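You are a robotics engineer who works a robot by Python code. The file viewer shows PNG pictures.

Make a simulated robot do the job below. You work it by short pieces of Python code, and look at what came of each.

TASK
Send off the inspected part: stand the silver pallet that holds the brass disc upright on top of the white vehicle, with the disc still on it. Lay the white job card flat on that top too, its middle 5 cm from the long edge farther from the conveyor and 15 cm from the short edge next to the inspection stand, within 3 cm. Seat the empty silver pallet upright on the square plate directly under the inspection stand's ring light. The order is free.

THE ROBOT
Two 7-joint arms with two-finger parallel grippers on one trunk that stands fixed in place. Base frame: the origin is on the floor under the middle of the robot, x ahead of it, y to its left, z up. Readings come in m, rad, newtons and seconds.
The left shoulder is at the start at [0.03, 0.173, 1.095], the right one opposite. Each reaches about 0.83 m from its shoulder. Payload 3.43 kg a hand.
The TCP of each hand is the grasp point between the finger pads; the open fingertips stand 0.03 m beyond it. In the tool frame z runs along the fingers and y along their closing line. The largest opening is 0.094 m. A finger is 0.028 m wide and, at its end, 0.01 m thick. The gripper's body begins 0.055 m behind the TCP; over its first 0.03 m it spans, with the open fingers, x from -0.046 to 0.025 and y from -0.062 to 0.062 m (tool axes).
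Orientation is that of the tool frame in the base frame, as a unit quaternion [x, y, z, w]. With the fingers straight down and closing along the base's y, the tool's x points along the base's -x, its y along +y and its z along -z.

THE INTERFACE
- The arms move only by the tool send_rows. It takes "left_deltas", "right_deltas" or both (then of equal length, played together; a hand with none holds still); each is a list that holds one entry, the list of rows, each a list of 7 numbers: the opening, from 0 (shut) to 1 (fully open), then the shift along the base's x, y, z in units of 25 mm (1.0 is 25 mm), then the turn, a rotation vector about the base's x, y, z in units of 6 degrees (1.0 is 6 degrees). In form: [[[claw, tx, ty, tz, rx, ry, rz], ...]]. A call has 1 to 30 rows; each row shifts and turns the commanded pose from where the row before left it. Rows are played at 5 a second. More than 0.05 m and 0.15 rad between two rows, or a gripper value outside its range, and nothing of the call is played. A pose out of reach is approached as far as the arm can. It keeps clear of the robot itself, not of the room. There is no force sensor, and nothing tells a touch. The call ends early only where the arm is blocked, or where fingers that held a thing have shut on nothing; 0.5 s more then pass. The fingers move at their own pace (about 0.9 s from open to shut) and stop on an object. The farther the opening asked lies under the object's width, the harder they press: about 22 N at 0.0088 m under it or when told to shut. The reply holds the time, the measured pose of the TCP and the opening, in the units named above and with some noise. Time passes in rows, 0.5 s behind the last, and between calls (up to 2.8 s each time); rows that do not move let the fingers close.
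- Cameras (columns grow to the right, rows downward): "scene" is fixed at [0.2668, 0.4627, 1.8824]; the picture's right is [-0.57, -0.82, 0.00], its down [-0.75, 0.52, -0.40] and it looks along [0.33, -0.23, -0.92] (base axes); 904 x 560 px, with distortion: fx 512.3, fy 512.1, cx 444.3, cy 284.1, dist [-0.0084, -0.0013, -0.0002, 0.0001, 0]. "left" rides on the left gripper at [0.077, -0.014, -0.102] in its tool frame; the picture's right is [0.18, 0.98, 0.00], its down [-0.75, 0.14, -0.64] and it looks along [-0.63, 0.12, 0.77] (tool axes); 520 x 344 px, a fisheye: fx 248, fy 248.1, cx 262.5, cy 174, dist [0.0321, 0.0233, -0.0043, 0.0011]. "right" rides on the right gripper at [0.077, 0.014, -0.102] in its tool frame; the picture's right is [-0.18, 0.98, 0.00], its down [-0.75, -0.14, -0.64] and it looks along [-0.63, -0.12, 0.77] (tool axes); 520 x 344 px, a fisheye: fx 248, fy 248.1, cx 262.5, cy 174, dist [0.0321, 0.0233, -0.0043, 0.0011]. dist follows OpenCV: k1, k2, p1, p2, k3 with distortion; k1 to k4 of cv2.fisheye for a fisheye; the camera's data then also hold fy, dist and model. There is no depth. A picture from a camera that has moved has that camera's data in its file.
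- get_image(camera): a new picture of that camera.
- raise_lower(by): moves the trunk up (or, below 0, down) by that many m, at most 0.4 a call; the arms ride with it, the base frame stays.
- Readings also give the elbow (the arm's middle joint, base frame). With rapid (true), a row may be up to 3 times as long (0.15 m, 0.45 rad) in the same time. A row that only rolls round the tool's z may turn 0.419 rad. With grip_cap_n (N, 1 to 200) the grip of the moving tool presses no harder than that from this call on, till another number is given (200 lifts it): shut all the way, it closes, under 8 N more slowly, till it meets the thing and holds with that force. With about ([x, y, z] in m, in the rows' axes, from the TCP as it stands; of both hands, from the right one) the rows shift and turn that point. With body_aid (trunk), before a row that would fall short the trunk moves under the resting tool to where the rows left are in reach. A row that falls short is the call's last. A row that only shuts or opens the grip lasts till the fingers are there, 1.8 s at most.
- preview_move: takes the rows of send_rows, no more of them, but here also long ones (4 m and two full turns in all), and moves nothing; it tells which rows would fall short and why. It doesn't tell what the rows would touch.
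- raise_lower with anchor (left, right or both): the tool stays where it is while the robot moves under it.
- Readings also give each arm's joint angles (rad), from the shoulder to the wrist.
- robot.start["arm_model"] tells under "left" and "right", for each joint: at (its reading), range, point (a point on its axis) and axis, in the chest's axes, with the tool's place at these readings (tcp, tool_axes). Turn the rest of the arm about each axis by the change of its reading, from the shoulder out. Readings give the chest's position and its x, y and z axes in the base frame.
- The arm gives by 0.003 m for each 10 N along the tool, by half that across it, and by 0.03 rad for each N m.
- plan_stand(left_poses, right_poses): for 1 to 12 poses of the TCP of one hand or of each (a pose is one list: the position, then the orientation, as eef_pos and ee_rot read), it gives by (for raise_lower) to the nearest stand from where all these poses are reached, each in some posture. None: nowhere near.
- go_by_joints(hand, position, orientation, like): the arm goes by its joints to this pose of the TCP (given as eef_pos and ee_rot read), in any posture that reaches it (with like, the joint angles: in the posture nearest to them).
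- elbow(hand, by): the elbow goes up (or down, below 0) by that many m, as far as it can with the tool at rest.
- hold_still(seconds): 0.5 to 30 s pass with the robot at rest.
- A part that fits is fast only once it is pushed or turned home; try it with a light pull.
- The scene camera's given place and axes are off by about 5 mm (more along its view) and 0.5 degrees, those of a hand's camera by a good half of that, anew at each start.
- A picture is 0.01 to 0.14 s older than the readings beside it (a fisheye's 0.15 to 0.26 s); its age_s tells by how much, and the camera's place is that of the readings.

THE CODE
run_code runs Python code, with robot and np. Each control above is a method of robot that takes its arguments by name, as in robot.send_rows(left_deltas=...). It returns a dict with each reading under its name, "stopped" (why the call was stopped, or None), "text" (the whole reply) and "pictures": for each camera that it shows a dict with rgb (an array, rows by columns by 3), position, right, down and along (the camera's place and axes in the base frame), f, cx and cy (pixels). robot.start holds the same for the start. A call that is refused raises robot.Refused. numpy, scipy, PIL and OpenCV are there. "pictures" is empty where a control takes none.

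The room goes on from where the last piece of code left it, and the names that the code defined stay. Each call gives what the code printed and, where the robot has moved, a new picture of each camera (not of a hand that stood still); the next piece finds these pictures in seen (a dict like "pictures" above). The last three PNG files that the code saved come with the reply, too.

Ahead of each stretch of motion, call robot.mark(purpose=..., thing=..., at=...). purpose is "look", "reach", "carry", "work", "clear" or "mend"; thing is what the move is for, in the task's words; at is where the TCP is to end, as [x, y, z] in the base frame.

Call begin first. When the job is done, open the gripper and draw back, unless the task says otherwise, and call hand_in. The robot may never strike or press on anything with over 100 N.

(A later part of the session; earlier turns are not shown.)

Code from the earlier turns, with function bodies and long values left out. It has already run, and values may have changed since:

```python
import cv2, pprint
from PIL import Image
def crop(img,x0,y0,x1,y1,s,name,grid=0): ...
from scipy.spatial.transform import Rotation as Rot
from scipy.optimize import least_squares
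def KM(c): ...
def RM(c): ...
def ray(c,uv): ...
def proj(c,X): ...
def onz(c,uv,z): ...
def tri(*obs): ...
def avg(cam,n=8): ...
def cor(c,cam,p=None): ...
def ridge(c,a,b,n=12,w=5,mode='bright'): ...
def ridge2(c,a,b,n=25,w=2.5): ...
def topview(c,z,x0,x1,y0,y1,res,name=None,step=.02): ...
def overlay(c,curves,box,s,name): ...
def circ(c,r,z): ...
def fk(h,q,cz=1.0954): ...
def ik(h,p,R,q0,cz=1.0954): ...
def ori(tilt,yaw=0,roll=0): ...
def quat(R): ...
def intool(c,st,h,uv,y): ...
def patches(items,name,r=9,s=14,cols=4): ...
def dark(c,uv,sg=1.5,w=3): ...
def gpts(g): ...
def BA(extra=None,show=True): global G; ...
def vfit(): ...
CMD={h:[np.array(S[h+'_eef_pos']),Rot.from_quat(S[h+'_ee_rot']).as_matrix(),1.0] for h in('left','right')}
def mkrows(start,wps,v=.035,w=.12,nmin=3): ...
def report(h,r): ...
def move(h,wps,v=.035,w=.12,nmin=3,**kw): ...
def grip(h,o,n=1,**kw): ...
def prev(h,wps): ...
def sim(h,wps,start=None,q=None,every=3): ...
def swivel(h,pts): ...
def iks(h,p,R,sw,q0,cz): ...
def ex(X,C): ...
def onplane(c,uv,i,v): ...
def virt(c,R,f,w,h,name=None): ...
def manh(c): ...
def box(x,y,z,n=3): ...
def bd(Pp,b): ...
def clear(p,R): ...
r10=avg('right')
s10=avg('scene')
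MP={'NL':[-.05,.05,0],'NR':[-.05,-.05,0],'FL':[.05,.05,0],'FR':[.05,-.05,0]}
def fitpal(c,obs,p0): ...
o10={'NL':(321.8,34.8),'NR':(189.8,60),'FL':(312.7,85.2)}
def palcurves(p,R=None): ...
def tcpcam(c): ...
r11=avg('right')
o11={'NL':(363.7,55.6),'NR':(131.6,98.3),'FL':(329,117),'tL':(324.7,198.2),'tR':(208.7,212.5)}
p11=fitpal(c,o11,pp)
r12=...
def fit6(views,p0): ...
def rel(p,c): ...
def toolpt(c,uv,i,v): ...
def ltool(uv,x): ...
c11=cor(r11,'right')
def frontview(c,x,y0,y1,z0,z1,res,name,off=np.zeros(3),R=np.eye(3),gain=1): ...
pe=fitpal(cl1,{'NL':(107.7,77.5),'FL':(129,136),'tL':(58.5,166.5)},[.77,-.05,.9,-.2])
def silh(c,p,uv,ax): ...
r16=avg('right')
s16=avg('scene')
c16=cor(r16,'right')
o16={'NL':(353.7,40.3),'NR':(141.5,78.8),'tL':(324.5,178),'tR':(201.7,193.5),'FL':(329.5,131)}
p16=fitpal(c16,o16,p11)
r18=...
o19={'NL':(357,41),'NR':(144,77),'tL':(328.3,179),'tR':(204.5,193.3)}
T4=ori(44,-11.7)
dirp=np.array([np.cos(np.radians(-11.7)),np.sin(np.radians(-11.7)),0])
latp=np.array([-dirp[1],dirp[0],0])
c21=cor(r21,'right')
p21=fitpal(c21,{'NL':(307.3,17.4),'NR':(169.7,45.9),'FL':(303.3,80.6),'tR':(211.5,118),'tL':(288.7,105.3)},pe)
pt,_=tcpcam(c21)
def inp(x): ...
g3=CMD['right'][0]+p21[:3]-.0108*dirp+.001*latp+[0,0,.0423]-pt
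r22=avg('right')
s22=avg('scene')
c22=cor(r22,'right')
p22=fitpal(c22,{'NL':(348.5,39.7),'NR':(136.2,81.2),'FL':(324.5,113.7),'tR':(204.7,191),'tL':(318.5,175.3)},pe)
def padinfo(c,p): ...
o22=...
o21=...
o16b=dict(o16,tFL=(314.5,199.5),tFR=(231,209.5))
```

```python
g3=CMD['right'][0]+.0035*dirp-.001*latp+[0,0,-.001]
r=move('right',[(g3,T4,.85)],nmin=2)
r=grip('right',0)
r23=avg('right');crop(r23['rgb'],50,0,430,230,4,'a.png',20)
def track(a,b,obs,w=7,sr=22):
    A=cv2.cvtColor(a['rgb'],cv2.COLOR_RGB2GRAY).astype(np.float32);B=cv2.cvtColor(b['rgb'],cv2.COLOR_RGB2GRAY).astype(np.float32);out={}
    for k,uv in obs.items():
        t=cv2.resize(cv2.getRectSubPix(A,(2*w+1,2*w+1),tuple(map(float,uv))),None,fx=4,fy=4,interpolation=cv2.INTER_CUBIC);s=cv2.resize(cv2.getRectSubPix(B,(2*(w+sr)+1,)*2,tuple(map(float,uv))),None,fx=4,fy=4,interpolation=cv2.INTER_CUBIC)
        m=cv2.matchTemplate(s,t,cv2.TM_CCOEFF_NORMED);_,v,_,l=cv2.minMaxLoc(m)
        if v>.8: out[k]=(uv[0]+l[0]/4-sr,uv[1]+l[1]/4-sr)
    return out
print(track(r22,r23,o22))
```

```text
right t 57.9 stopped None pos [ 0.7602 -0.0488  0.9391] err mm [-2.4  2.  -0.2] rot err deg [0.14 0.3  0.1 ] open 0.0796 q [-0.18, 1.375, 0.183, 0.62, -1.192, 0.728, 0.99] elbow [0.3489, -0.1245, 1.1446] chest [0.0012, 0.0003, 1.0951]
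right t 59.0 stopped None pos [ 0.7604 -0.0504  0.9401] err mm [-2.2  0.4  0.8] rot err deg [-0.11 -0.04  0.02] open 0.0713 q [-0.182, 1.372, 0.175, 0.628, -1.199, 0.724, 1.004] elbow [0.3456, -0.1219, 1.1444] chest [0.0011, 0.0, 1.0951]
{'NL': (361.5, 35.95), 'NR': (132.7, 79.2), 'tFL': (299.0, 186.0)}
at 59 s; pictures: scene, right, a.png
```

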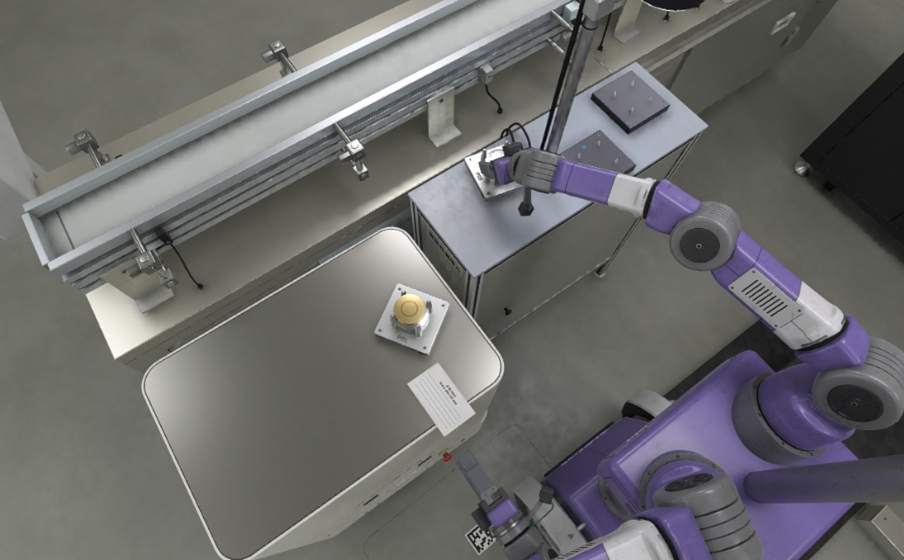

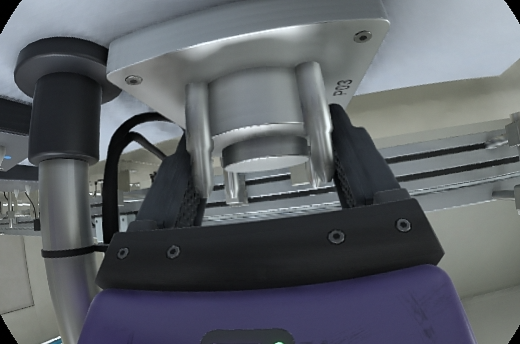

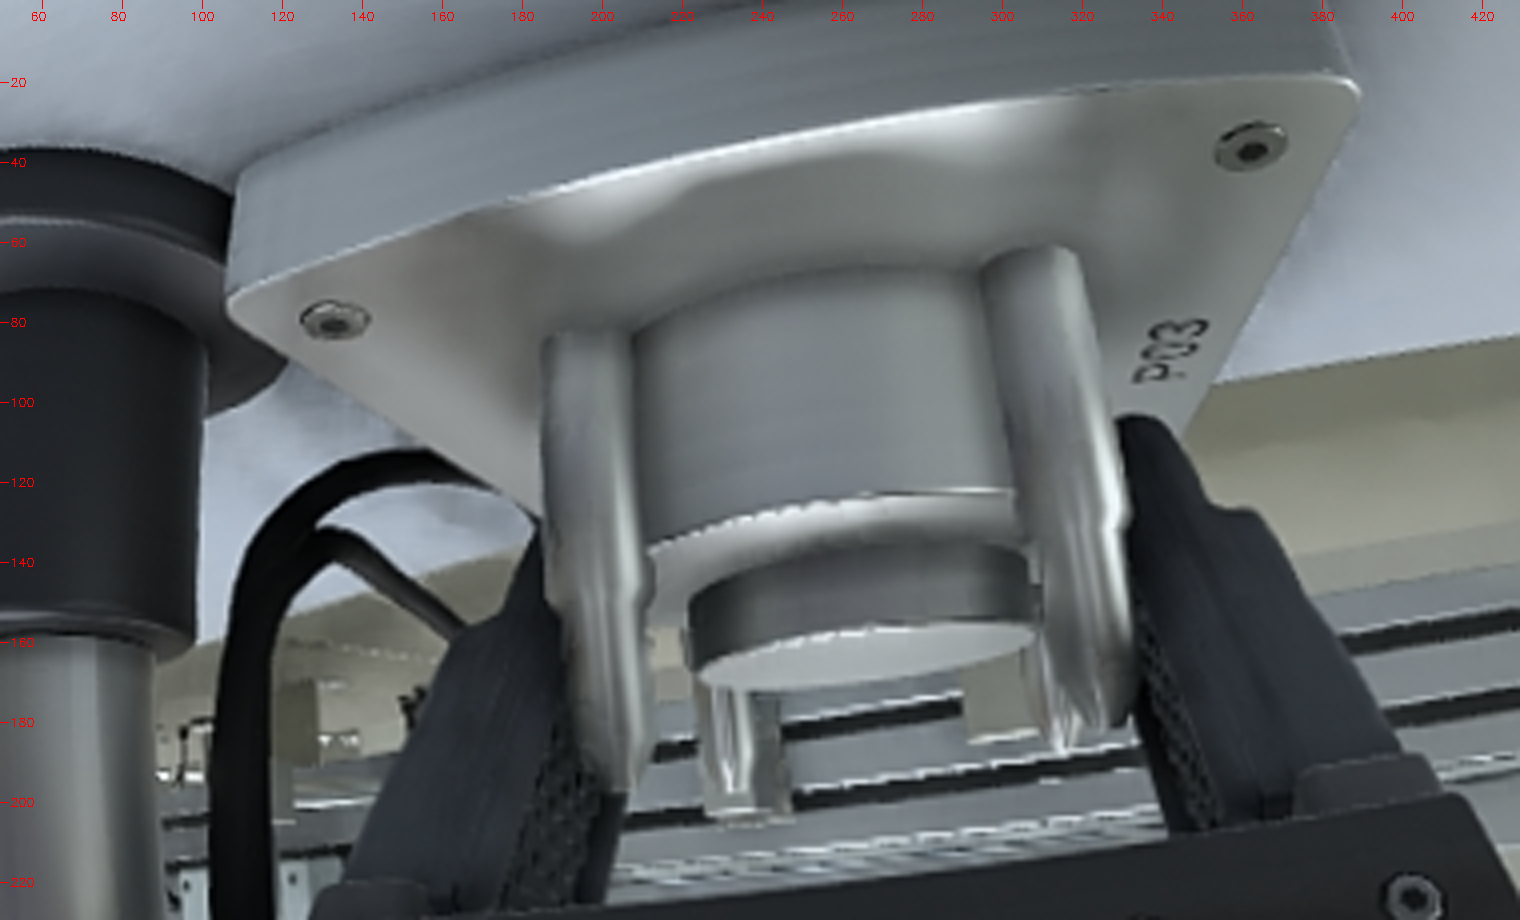

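```python
c23=cor(r23,'right');o23={'NL':(361.8,35.7),'NR':(133,79.2),'tR':(205,197),'tL':(327.5,180.5),'tFL':(315,187),'tFR':(233.5,197.5)}
p23=fitpal(c23,o23,pe);padinfo(c23,p23)
robot.mark(purpose='carry',thing='empty silver pallet',at=[.65,-.255,.962])
r=move('right',[(g3+[0,0,.012]+.002*latp,T4,0),(g3+[0,0,.035]+.02*latp-.015*dirp,T4,0)],v=.01)
r24=avg('right');crop(r24['rgb'],50,0,430,230,3,'a.png',20);print(track(r23,r24,o23,sr=8))
```

```text
pallet [ 0.7705 -0.0526  0.9008] yaw -11.52 res [ 0.5  0.4  0.8 -0.3 -1.3 -0.4 -0.6  0.8  1.  -0.2 -0.3 -0.4]
tcp [-0.0077 -0.0005  0.0406] low corner [ 0.0032 -0.0008  0.0094] upper corner [ 0.0233 -0.0007  0.0289] x at z=.032: -0.0188 z at post: 0.0413 yaw diff 0.23
right t 61.6 stopped None pos [ 0.7513 -0.0276  0.9743] err mm [-0.6  0.6 -0. ] rot err deg [ 0.19  0.03 -0.11] open 0.0713 q [-0.234, 1.3, 0.171, 0.689, -1.183, 0.775, 1.03] elbow [0.3392, -0.1203, 1.1716] chest [0.0015, 0.0001, 1.095]
{'NL': (361.3, 35.2), 'NR': (133.25, 78.7), 'tR': (205.0, 197.0), 'tL': (327.5, 179.25)}
at 62 s; pictures: scene, right, a.png
```

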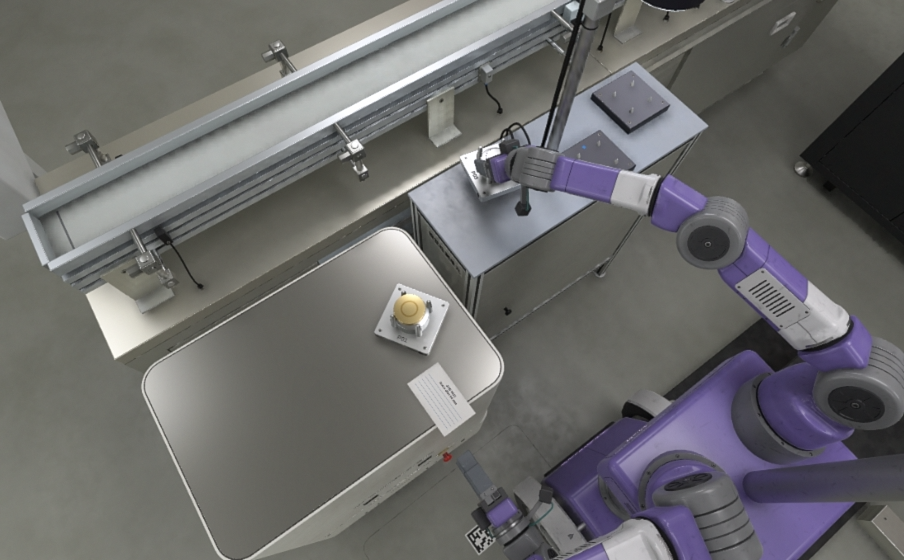

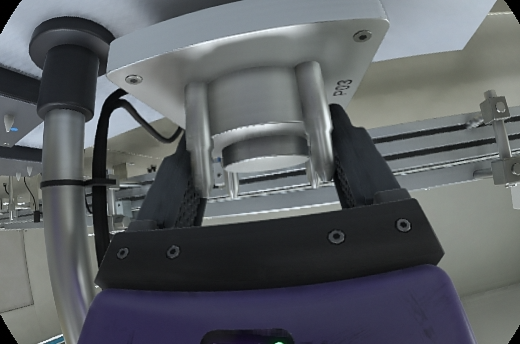

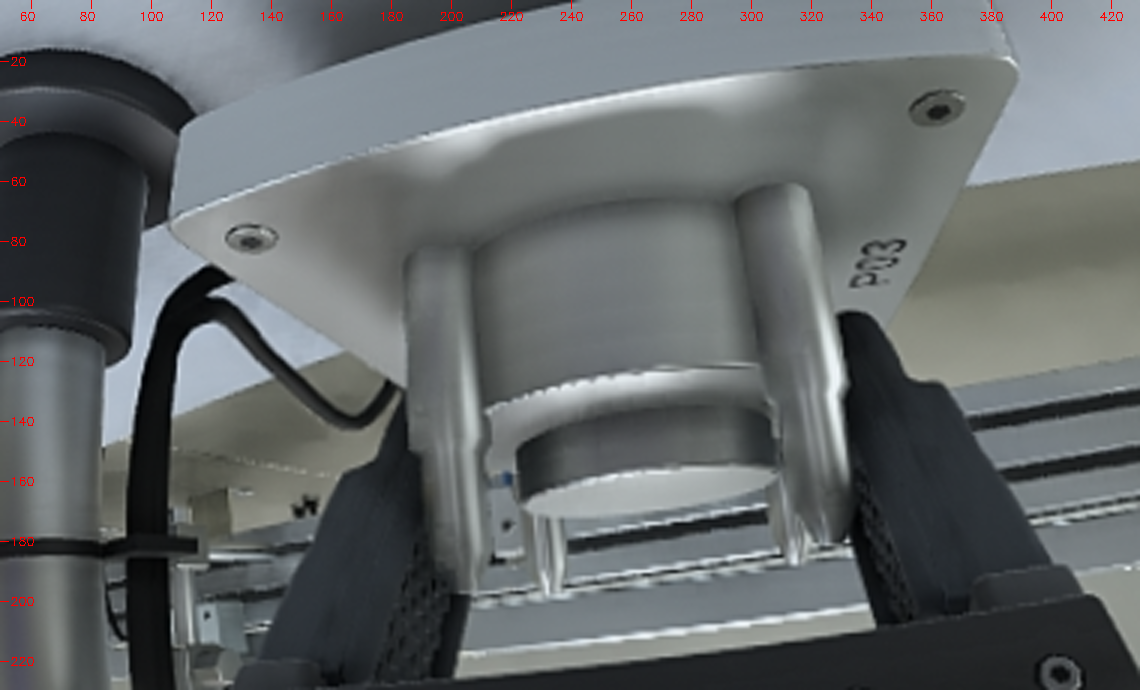

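```python
T5=ori(44,.4)
W=[([.66,-.018,.99],ori(44,-7),0),([.595,-.05,.997],ori(44,-2),0),([.58,-.13,.997],T5,0),([.59,-.22,.997],T5,0),([.625,-.255,.996],T5,0),([.6525,-.2553,.989],T5,0)]
rows,_=mkrows(CMD['right'],W,v=.025);p=CMD['right'][0].copy();R=CMD['right'][1];ds=[]
for w in rows:
    p=p+np.array(w[1:4])*.025;R=Rot.from_rotvec(np.array(w[4:])*np.radians(6)).as_matrix()@R
    l=R[:2,1];d=np.array([l[1],-l[0]]);e=np.array([.701,-.131])-p[:2]-.0077*d;ds.append(np.linalg.norm(np.maximum(np.abs([e@d,e@l])-.06,0))-.016)
t=robot.preview_move(right_deltas=[rows])['text'];print(len(rows),t,np.round(ds,3))
if t.startswith('every') and min(ds)>.02:
    r=move('right',W,v=.025)
    r25=avg('right');s25=avg('scene');crop(r25['rgb'],50,0,430,230,4,'a.png',20);print(track(r23,r25,o23,sr=8))
    crop(s25['rgb'],540,90,680,210,8,'b.png',10)
```

```text
19 every row is in reach [0.036 0.036 0.035 0.033 0.031 0.025 0.026 0.029 0.032 0.035 0.037 0.037 0.035 0.033 0.037 0.045 0.048 0.048 0.048]
right t 65.9 stopped None pos [ 0.6522 -0.2552  0.9901] err mm [-0.3  0.1  1.1] rot err deg [-0.13 -0.05 -0.08] open 0.0713 q [-0.293, 0.77, -0.635, 1.583, -1.887, -0.194, 1.815] elbow [0.2677, -0.1983, 1.3109] chest [0.0014, -0.0003, 1.0953]
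{'NL': (361.55, 34.95), 'NR': (133.5, 78.7), 'tR': (201.0, 192.0), 'tL': (327.75, 180.0)}
at 66 s; pictures: scene, right, a.png, b.png
```

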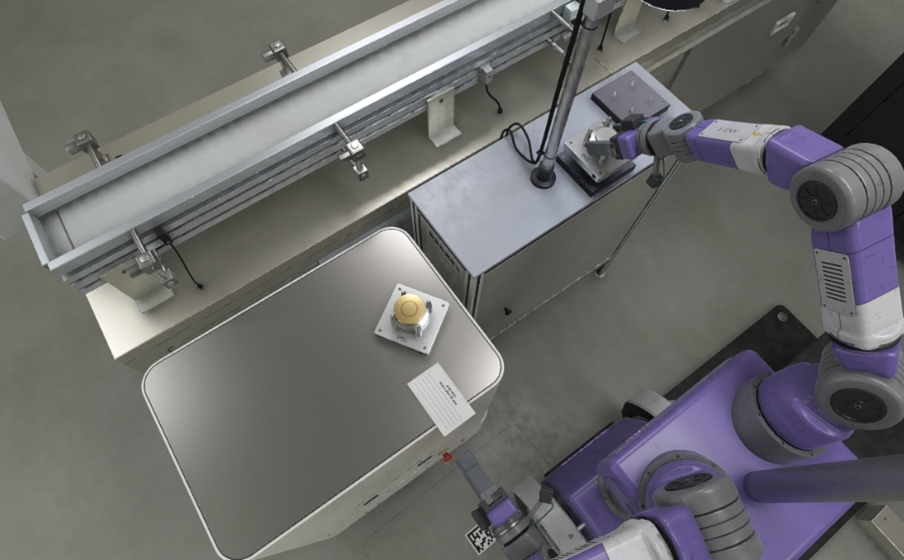

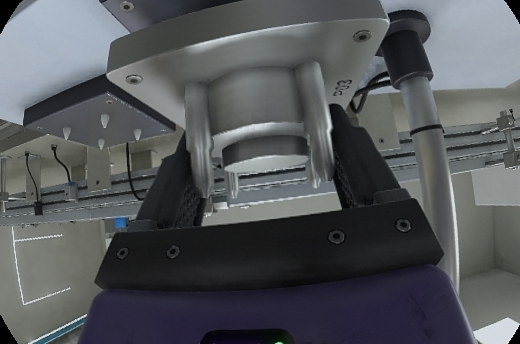

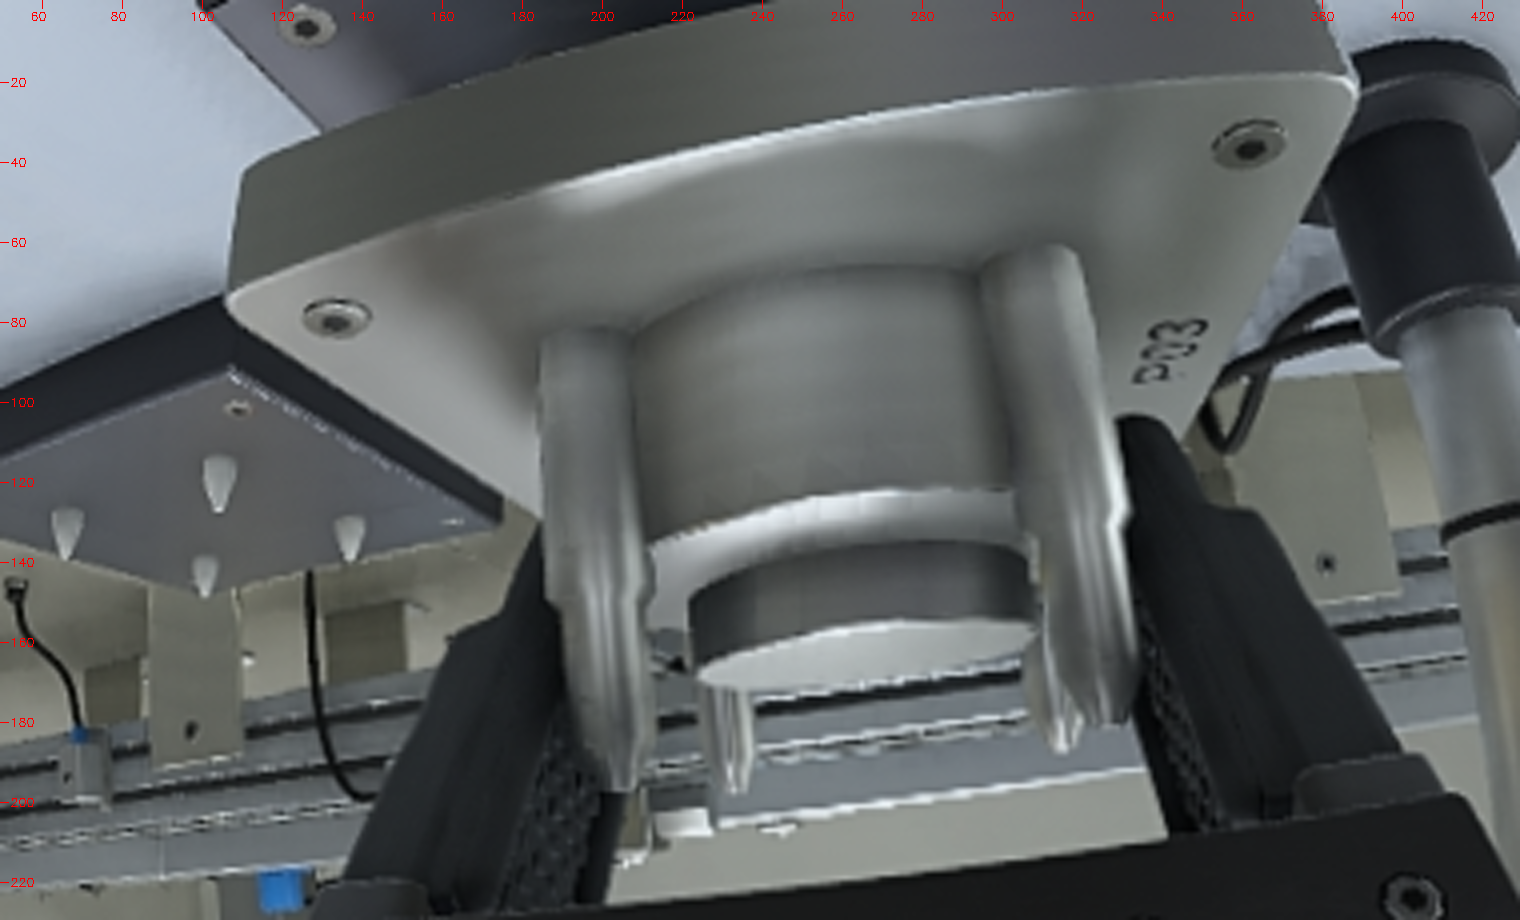

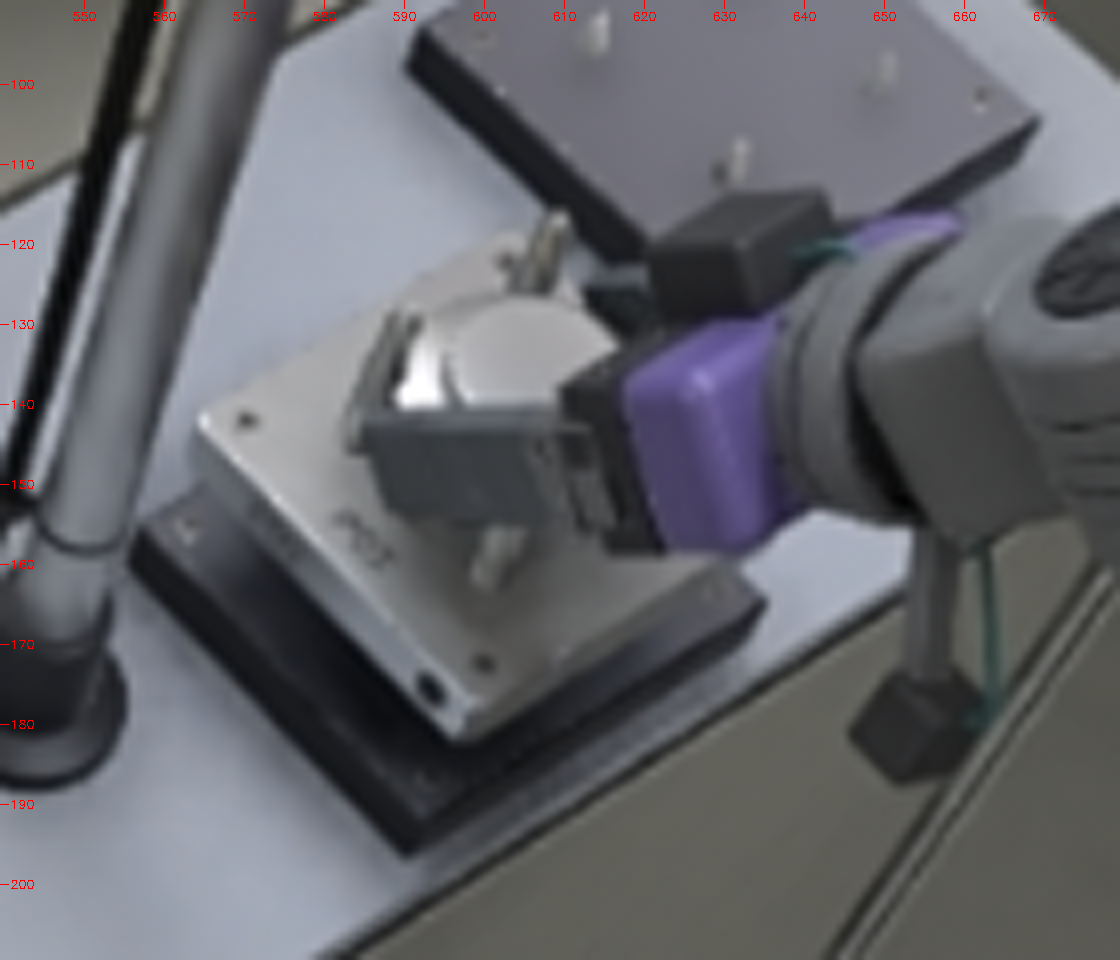

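```python
LM={'r10':(r10,{'pNL':(142,119.5),'pFL':(165.5,128.7),'pNR':(107,129.5),'pFR':(132,136.3),'sNL':(149.3,99.5),'sFL':(184.8,120),'hR':(116.5,167.8),'c1':(161.5,36.5)}),
'r11':(r11,{'pNL':(104.5,156.3),'pFL':(138,160.8),'sNL':(107.3,133.8),'hR':dark(r11,(98,187))}),
'r12':(r12,{'c1':(86.7,60.5),'pNL':(104.3,156.5),'pFL':(138.3,161),'pFR':(101.3,169),'sNL':(107.5,133.8),'sFL':(163.8,148.3),'hR':(97.8,187.3),'hL':(382,145.5)}),
'r18':(r18,{'s1':(146,14.3),'c1':(122.8,9),'pNL':(112.8,142),'pFL':(143.8,160.8),'pNR':(74,152.5),'pFR':(107.5,168),'sNL':(119.8,115),'hR':(101,207.5)}),
'r16':(r16,{'c1':(104.5,46.3),'pNL':(109,169),'pFR':(105.5,188),'sNL':(114.2,143.3)}),
'r25':(r25,{'s1':(126.3,5.8),'pNL':(104.3,127.5),'pFL':(137.3,139.5),'pNR':(66,139.5),'pFR':(100.8,148.8),'sNL':(108.8,101.8),'sFL':(162.5,129.8),'hR':(97.3,182),'hL':(381.3,140.3),'c1':(98.8,.8)})}
LM['r11'][1].update(track(r12,r11,{'c1':(86.7,60.5)},sr=5))
o25={'NL':(361.5,35.0),'NR':(133.5,78.7),'tR':(204.8,196.8),'tL':(327.5,180),'tFL':(315,187.3),'tFR':(233.7,197.8)}
PO={'r10':('A',dict(o10,tR=(232.5,128.5),tL=(304.5,117),tFL=(302.3,131.5),tFR=(246.3,140))),'r11':('A',o11),'r12':('B',{'NL':(367.7,57.2),'NR':(133.2,99.3),'tL':(327.3,200.7),'tR':(210.3,215)}),'r16':('C',o16b),'r18':('D',dict(o19,tFL=(317,201.5),tFR=(233,212))),'r25':('E',o25)}
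SO={'A':{'FL':dark(s10,(567.8,149.9),1.2,2),'NL':dark(s10,(596.9,179.4),1.2,2)},'C':{'FL':dark(s16,(567.6,149.5),1.2,2),'NL':dark(s16,(596,179.4),1.2,2)},'E':{'FL':dark(s25,(570.4,142),1.2,2),'NL':dark(s25,(600,172.4),1.2,2)}}
def seatBA():
    vs=list(LM);C0={v:cor(LM[v][0],'right') for v in vs};ls=sorted({k for v in vs for k in LM[v][1]});ps=sorted({PO[v][0] for v in PO});sc=cor(s10,'scene')
    L0={k:tri(*[(C0[v],LM[v][1][k]) for v in vs if k in LM[v][1]])[0] for k in ls}
    for k in('hL','hR'): L0[k]=onplane(C0['r25'],LM['r25'][1][k],0,1.0)
    A0=np.array([.6608,-.257,.9207,0,0,0])
    x0=np.concatenate([np.zeros(6*len(vs)),np.concatenate([L0[k] for k in ls]),np.concatenate([A0+[0,0,.03*(k in'DE'),0,0,0] for k in ps]),[0,0]])
    def f(x,det=False):
        C={v:cor(C0[v],'right',x[6*i:6*i+6]) for i,v in enumerate(vs)};n=6*len(vs);L=dict(zip(ls,x[n:n+3*len(ls)].reshape(-1,3)));Q=dict(zip(ps,x[n+3*len(ls):-2].reshape(-1,6)))
        r=[x[:n]/np.tile([.005]*3+[.015]*3,len(vs)),(Q['A']-A0)/1e-5,[(L['hL'][0]-L['hR'][0])/.003]]+[(Q[k]-A0)[2:5]/[2e-4,.002,.002] for k in'BC']
        for v in vs:
            e=[proj(C[v],L[k])[0]-uv for k,uv in LM[v][1].items()];k,o=PO[v];q=Q[k]
            e+=[proj(C[v],Rot.from_rotvec(q[3:]).apply(MP[j])+q[:3])[0]-uv for j,uv in o.items()];e=np.ravel(e);r.append(e/.5)
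            if det: print(v,'rms %.2f max %.1f'%(e.std(),abs(e).max()))
        for k,o in SO.items():
            q=Q[k];e=np.ravel([proj(sc,Rot.from_rotvec(q[3:]).apply(MP[j])+q[:3])[0]+x[-2:]-uv for j,uv in o.items()]);r.append(e/.25)
            if det: print('scene',k,e.round(2))
        if det:
            for k in ps: print(k,'mm',((Q[k]-A0)[:3]*1000).round(1),'deg',np.degrees(Q[k][3:]).round(2))
            print({k:((L[k]-A0[:3])*1000).round(1) for k in ls})
        return np.concatenate(r)
    s=least_squares(f,x0,x_scale=.01,loss='soft_l1',f_scale=2);f(s.x,True)
seatBA()
```

```text
r10 rms 0.21 max 0.5
r11 rms 0.46 max 1.6
r12 rms 0.40 max 1.4
r18 rms 0.46 max 1.6
r16 rms 0.40 max 0.8
r25 rms 0.30 max 1.0
scene A [ 0.13 -0.1  -0.13  0.  ]
scene C [ 0.03  0.03 -0.01 -0.03]
scene E [ 0.18  0.07 -0.2   0.02]
A mm [-0. -0.  0.] deg [-0.  0.  0.]
B mm [0.1 0.2 0. ] deg [0.02 0.   0.18]
C mm [ 0.1  0.9 -0. ] deg [-0.    0.   -0.97]
D mm [-0.3 -0.3 30.7] deg [-0.21 -0.46 -0.86]
E mm [ 0.4  0.6 27.4] deg [-0.42 -0.68  0.02]
{'c1': array([-62.1, -68.2, -20.7]), 'hL': array([341.5, 205.9,  -0.5]), 'hR': array([ 341.3, -447.9,    0.7]), 'pFL': array([ 120.7, -164.7,   -3.4]), 'pFR': array([ 121.7, -227.8,   -3.3]), 'pNL': array([  60.2, -165.8,   -3.7]), 'pNR': array([  60. , -227.8,   -3.3]), 's1': array([-56.3, -53.8, -14.6]), 'sFL': array([ 146.1, -141.4,  -18.5]), 'sNL': array([  36.2, -139.5,  -17.5])}
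at 66 s; pictures: none, as the robot has not moved
```

```python
g4=CMD['right'][0]+[-.0003,-.0004,-.0285]
r=move('right',[(g4+[0,0,.0115],T5,0)],v=.005)
r26=avg('right');s26=avg('scene');crop(r26['rgb'],50,0,430,230,4,'a.png',20)
t=track(r25,r26,o25,sr=4);print(t)
lm=track(r25,r26,{k:v for k,v in LM['r25'][1].items() if k not in('c1','s1')},w=9,sr=20);print(lm)
```

```text
right t 67.5 stopped None pos [ 0.6506 -0.2549  0.9717] err mm [-1.6  0.8 -0.3] rot err deg [-0.09 -0.05 -0.19] open 0.0713 q [-0.208, 0.771, -0.518, 1.587, -1.815, -0.129, 1.695] elbow [0.2778, -0.213, 1.304] chest [0.0013, -0.0002, 1.0953]
{'NL': (361.5, 35.0), 'NR': (133.5, 78.7), 'tR': (204.8, 196.8), 'tL': (327.75, 180.25)}
{'pNL': (104.05, 142.25), 'pFL': (137.55, 151.75), 'pNR': (65.75, 151.75), 'pFR': (101.05, 160.3), 'sNL': (108.05000000000001, 118.55000000000001), 'sFL': (161.75, 141.55), 'hR': (98.3, 188.5), 'hL': (385.05, 147.55)}
at 67 s; pictures: scene, right, a.png
```

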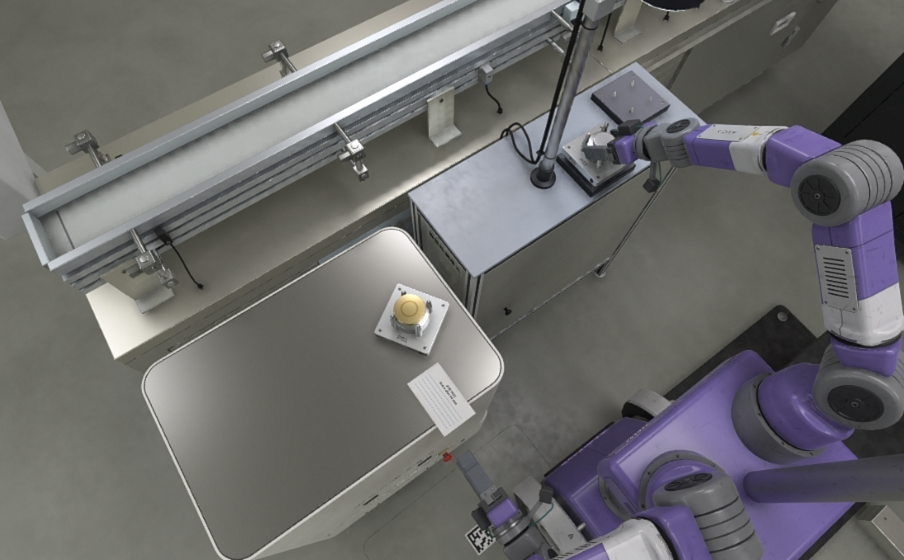

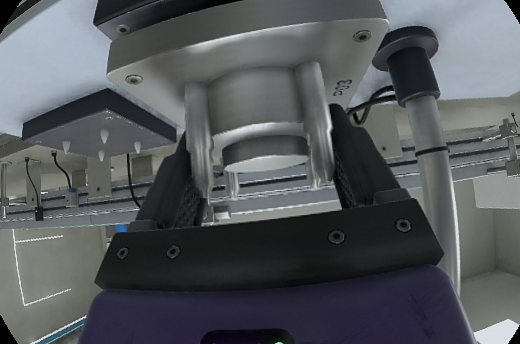

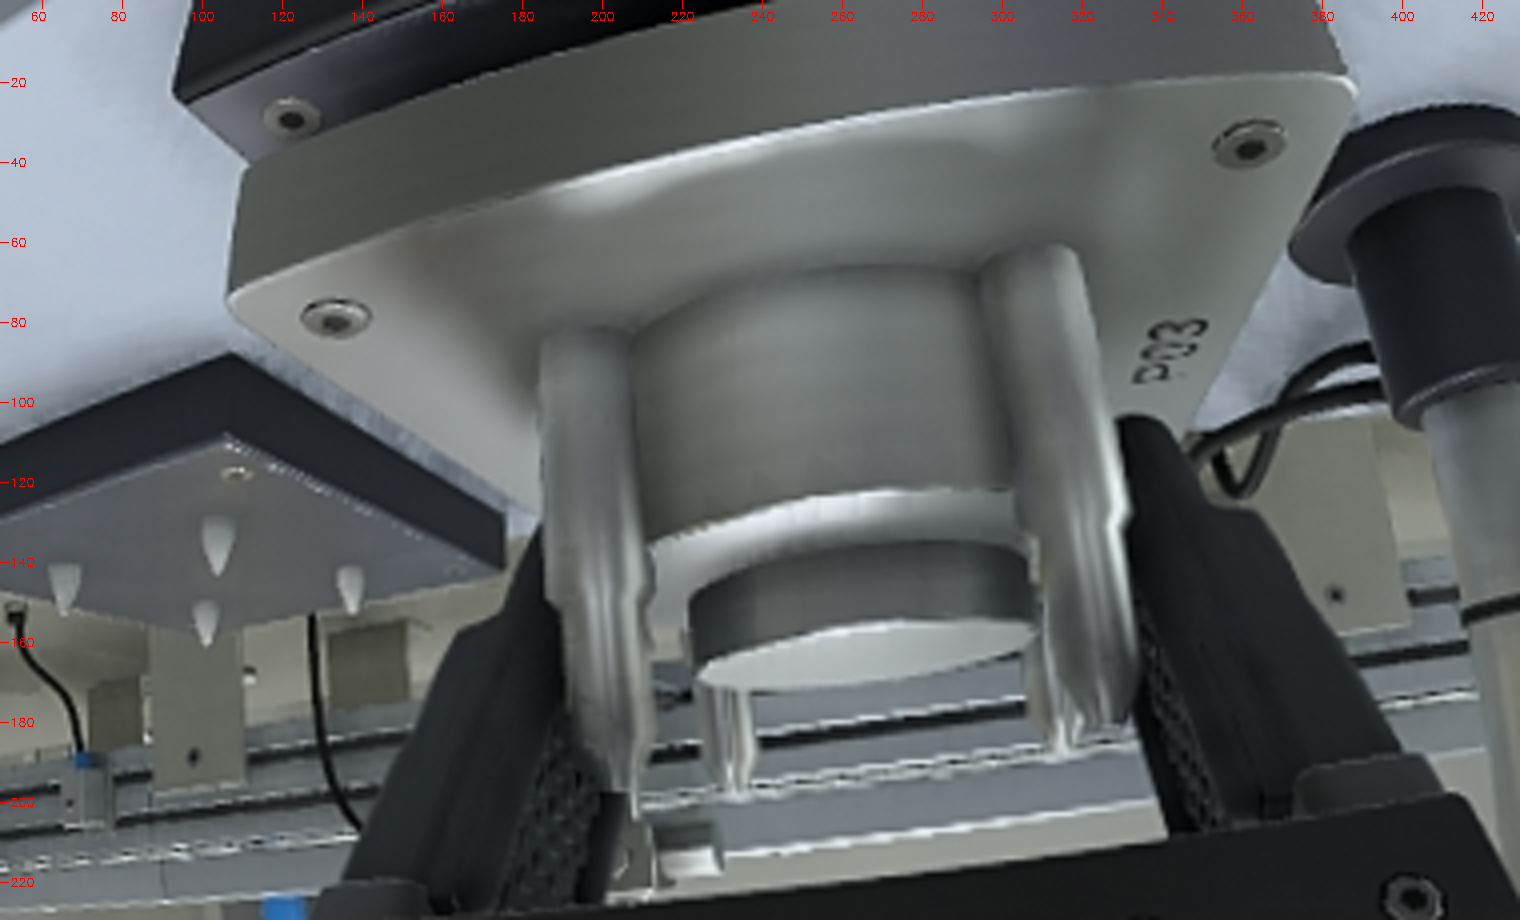

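```python
lm.update(hR=(97.8,188.7),hL=(383.6,148.3),s1=(122.7,29),c1=(93,24))
LM['r26']=(r26,lm);PO['r26']=('F',o25)
sc=cor(s26,'scene');U=proj(sc,np.array([MP['FL'],MP['NL']])+[.6608,-.257,.931])
SO['F']={'FL':dark(s26,U[0],1.2,2),'NL':dark(s26,U[1],1.2,2)}
seatBA()
```

```text
r10 rms 0.22 max 0.6
r11 rms 0.46 max 1.6
r12 rms 0.45 max 1.4
r18 rms 0.48 max 1.6
r16 rms 0.40 max 0.9
r25 rms 0.28 max 1.0
r26 rms 0.43 max 1.1
scene A [ 0.12 -0.12 -0.13 -0.02]
scene C [ 0.01  0.03  0.01 -0.05]
scene E [ 0.14  0.08 -0.2   0.01]
scene F [ 0.16 -0.07 -0.12  0.15]
A mm [-0. -0. -0.] deg [-0.  0.  0.]
B mm [-0.   0.3  0. ] deg [0.02 0.   0.23]
C mm [ 0.2  0.9 -0. ] deg [-0.    0.01 -0.9 ]
D mm [-0.1 -0.2 30.7] deg [-0.2  -0.42 -0.82]
E mm [ 0.4  0.8 27.6] deg [-0.39 -0.64  0.06]
F mm [ 0.5  1.1 11.3] deg [-0.53 -0.53  0.02]
{'c1': array([-61.9, -68.3, -20.8]), 'hL': array([342.6, 207.6,  -0.9]), 'hR': array([ 342.4, -448.2,    0.5]), 'pFL': array([ 121.1, -164.7,   -3.7]), 'pFR': array([ 122.7, -228.3,   -3.7]), 'pNL': array([  60.7, -166. ,   -3.9]), 'pNR': array([  63.3, -231.2,   -5.2]), 's1': array([-54.8, -54.8, -16.4]), 'sFL': array([ 144.7, -140.9,  -18.2]), 'sNL': array([  36.6, -139.7,  -17.5])}
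at 67 s; pictures: none, as the robot has not moved
```

```python
g4=CMD['right'][0]+[-.0003,-.0007,-.013]
r=move('right',[(g4,T5,0)],v=.004)
r27=avg('right');s27=avg('scene');crop(r27['rgb'],50,0,430,230,4,'a.png',20)
a=np.hstack([crop(s['rgb'],545,110,645,205,6,'b.png',10) for s in(s10,s27)]);Image.fromarray(a).save('b.png')
print(track(r25,r27,o25,sr=6));print(SO['A'],[dark(s27,u,1.2,2) for u in SO['A'].values()])
```

```text
right t 68.9 stopped None pos [ 0.6519 -0.2556  0.9619] err mm [0.  0.8 2.9] rot err deg [-0.15 -0.31 -0.34] open 0.0713 q [-0.089, 0.757, -0.351, 1.59, -1.744, -0.038, 1.546] elbow [0.2782, -0.2366, 1.2943] chest [0.001, -0.0003, 1.0954]
{'NL': (361.75, 35.5), 'NR': (133.5, 79.45), 'tR': (204.8, 196.55), 'tL': (327.5, 180.25)}
{'FL': (np.float64(567.9), np.float64(150.0)), 'NL': (np.float64(596.9), np.float64(179.6))} [(np.float64(567.4), np.float64(149.6)), (np.float64(596.3), np.float64(179.3))]
at 69 s; pictures: scene, right, a.png, b.png
```

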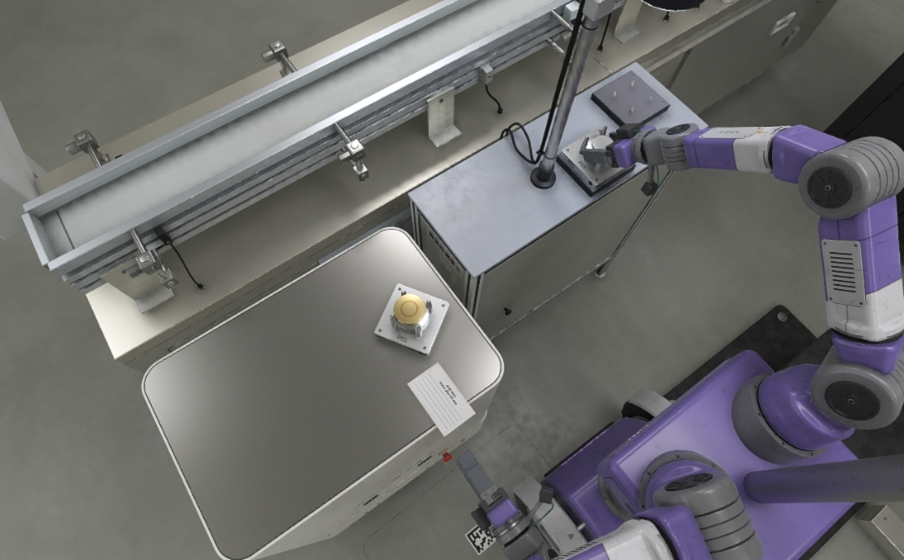

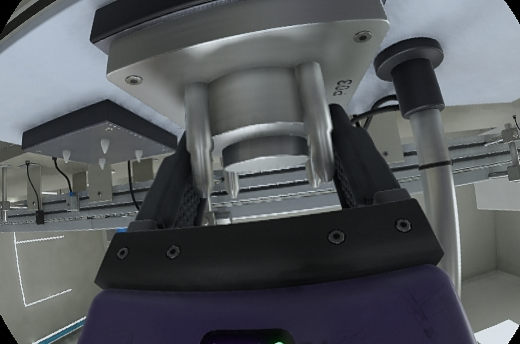

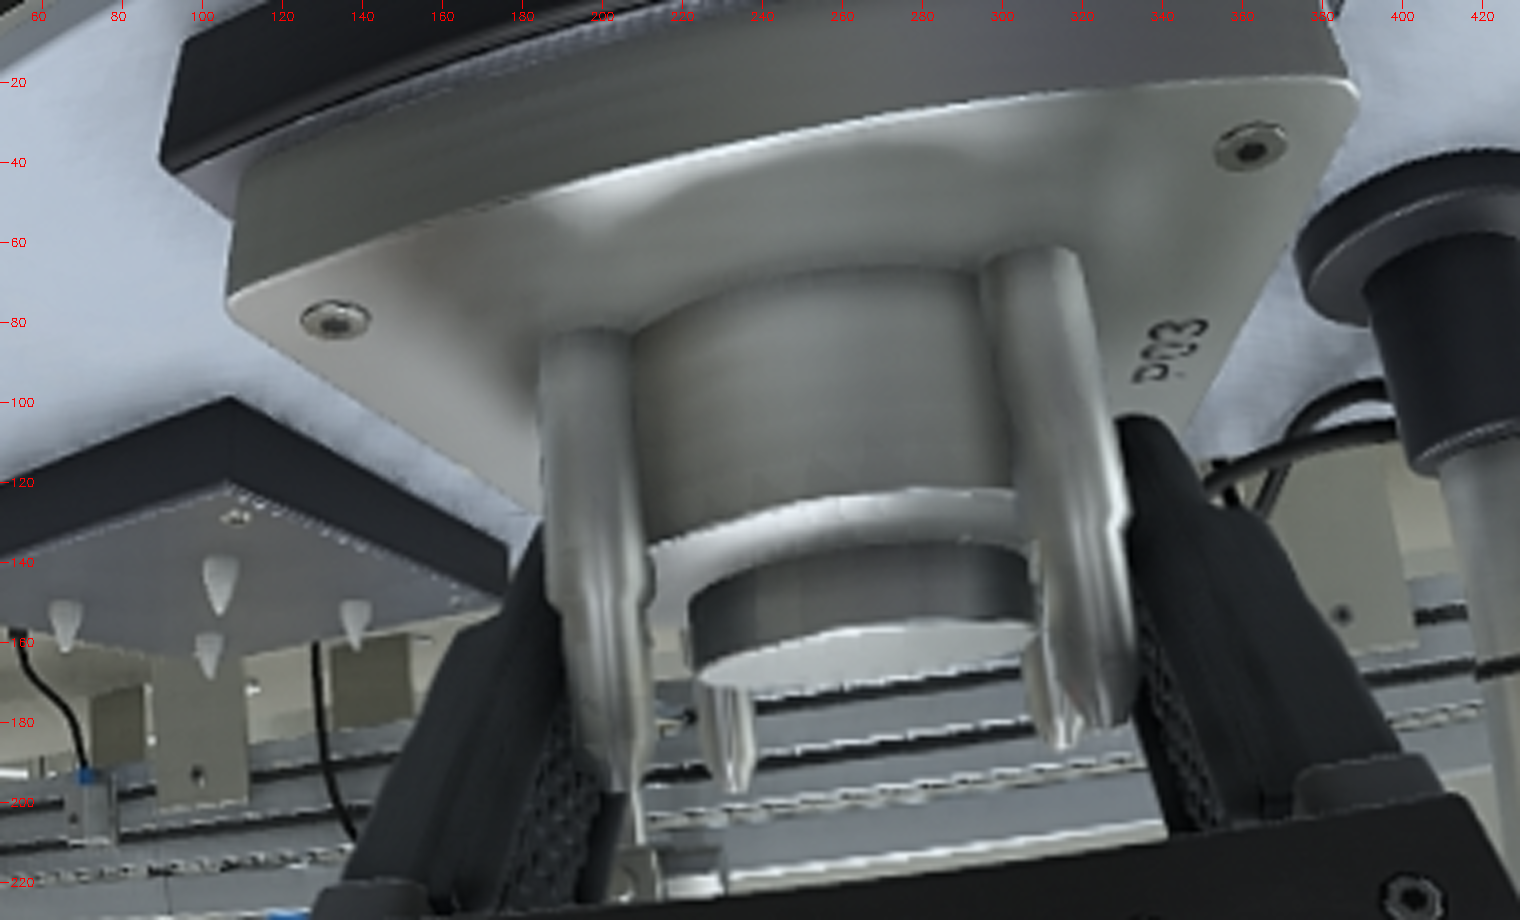

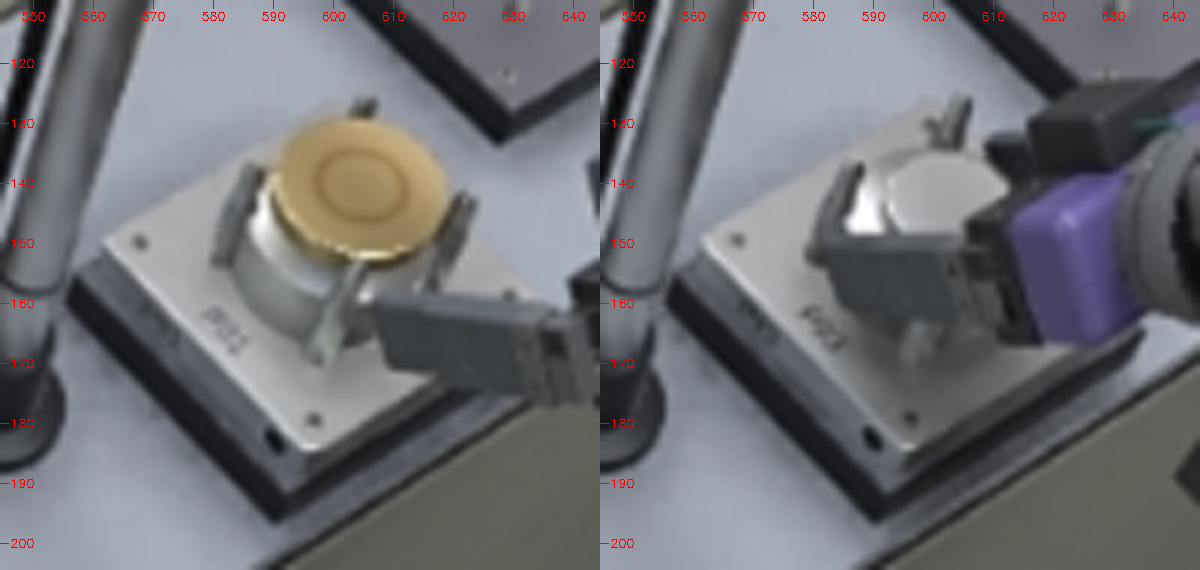

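```python
end=g4-.15*T5[:,2]
r=prev('right',[(end,T5,1)])
robot.mark(purpose='clear',thing='empty silver pallet',at=end.tolist())
r=grip('right',1)
r=move('right',[(end,T5,1)],v=.03)
r28=avg('right');s28=avg('scene');sc=cor(s28,'scene')
crop(r28['rgb'],120,0,400,120,4,'a.png',20)
a=np.hstack([crop(s['rgb'],545,110,645,205,6,'b.png',10) for s in(s10,s28)]);Image.fromarray(a).save('b.png')
print(SO['A'],[dark(s28,u,1.2,2) for u in SO['A'].values()])
topview(sc,.858,.33,.72,.18,.46,.0004,'c.png',.02)
# ring light: fit its visible arc, for each plate as its centre
arc=[(642.5,.5),(650,5),(660,8.5),(675,10.5),(688,9),(697,6.5)]
for n,cxy in(('near plate',[.661,-.257]),('far plate',[.752,-.453])):
    s=least_squares(lambda p:[np.linalg.norm(onz(sc,u,p[0])[:2]-cxy)-p[1] for u in arc],[1.25,.06],bounds=([1,.02],[1.6,.15]));print(n,s.x,np.std(s.fun))
```

```text
every row is in reach
right t 70.7 stopped None pos [ 0.6512 -0.2555  0.9572] err mm [-0.7  0.9 -1.8] rot err deg [ 0.13 -0.05 -0.1 ] open 0.0941 q [-0.096, 0.766, -0.367, 1.587, -1.745, -0.052, 1.555] elbow [0.2777, -0.2344, 1.2944] chest [0.0009, -0.0002, 1.0944]
right t 72.5 stopped None pos [ 0.5456 -0.2585  1.0669] err mm [-2.1 -1.4 -0. ] rot err deg [ 0.17 -0.05 -0.21] open 0.0941 q [-0.672, 0.421, -0.956, 1.976, -2.014, -0.178, 1.854] elbow [0.1642, -0.2047, 1.3885] chest [0.0008, -0.0002, 1.0944]
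{'FL': (np.float64(567.9), np.float64(150.0)), 'NL': (np.float64(596.9), np.float64(179.6))} [(np.float64(567.4), np.float64(149.8)), (np.float64(596.4), np.float64(179.4))]
near plate [1.2323 0.1102] 0.01574192124142645
far plate [1.2573 0.15  ] 0.013168734570856586
at 73 s; pictures: scene, right, a.png, b.png, c.png
```

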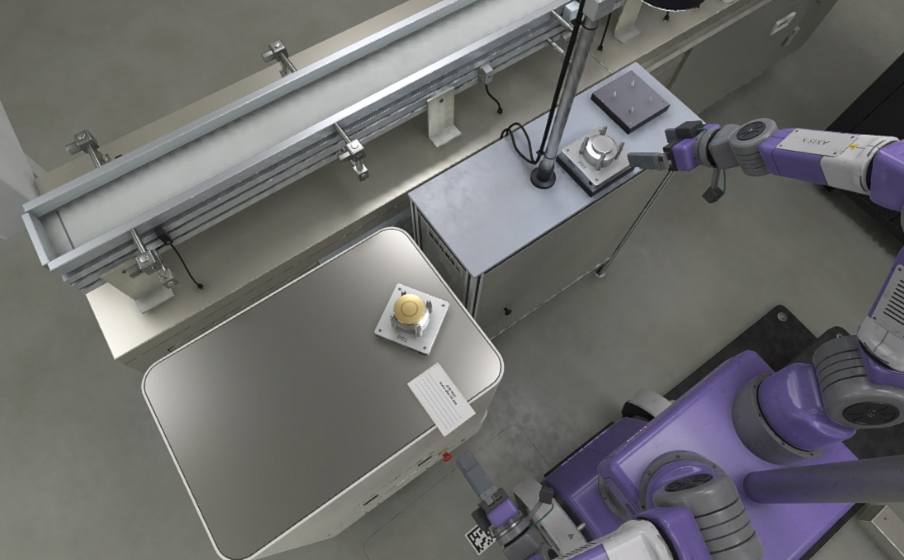

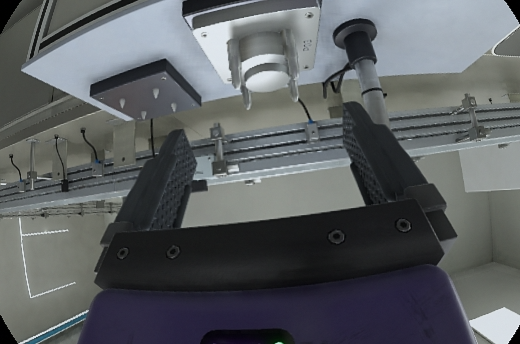

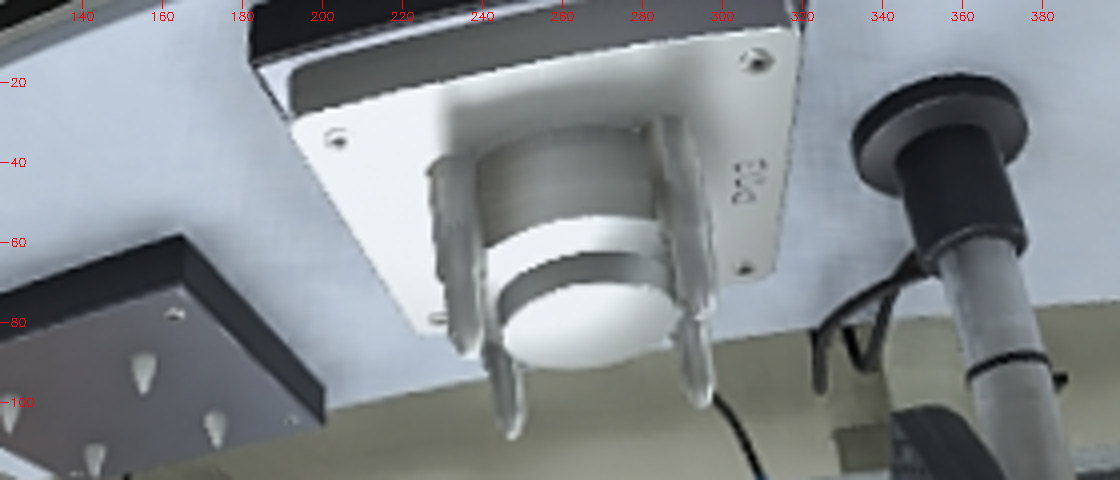

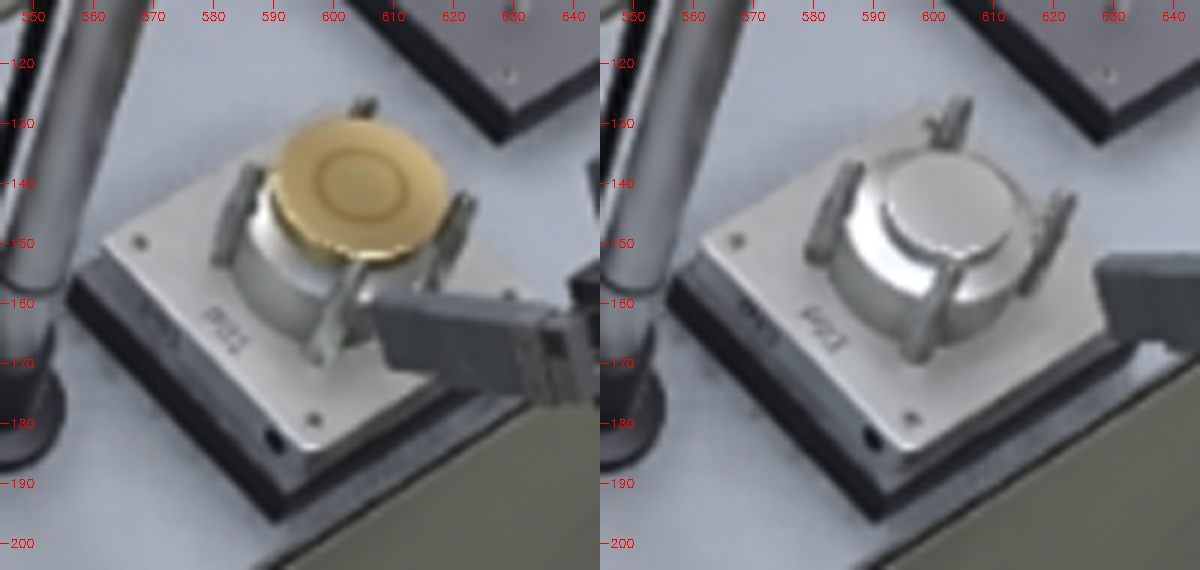

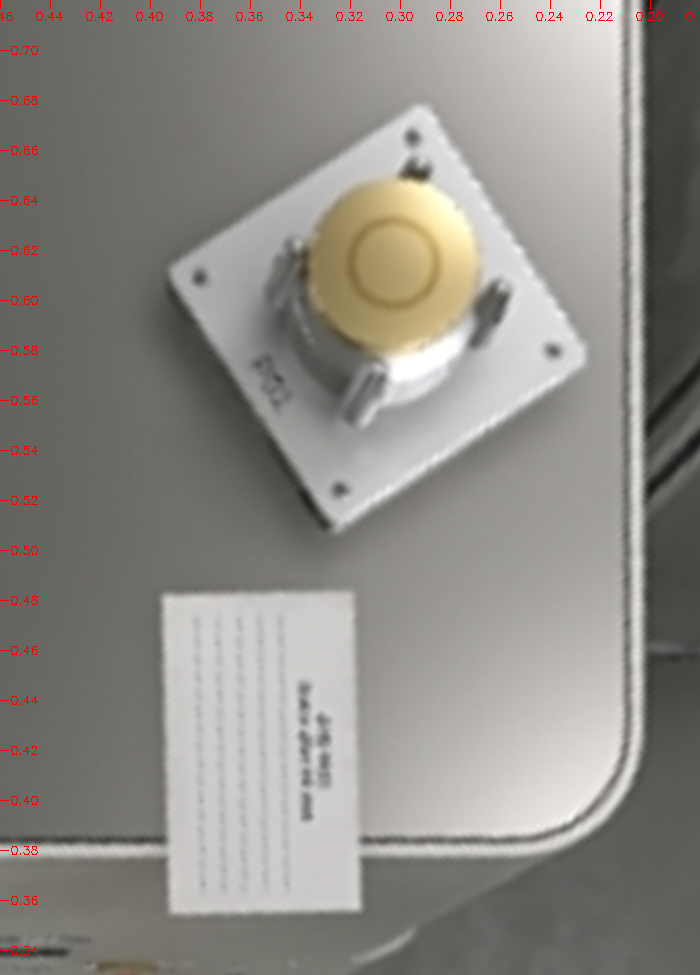

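```python
for n,cxy in(('near plate',[.661,-.257]),('far plate',[.752,-.453])):
    out=[]
    for z in np.arange(1.0,1.55,.002):
        d=[np.linalg.norm(onz(sc,u,z)[:2]-cxy) for u in arc];out.append((np.std(d),z,np.mean(d)))
    print(n,'scatter, height, radius',np.round(min(out),4))
print('clamp on pole at z',[(round(z,2),proj(sc,[.701,-.131,z])[0].round()) for z in(1.3,1.33,1.36)])
```

```text
near plate scatter, height, radius [0.0043 1.33   0.0465]
far plate scatter, height, radius [0.007  1.548  0.5622]
clamp on pole at z [(1.3, array([590.,  25.])), (1.33, array([595.,   9.])), (1.36, array([601.,  -9.]))]
at 73 s; pictures: none, as the robot has not moved
```

Request:
hand_in()

```text
Handed in.
```

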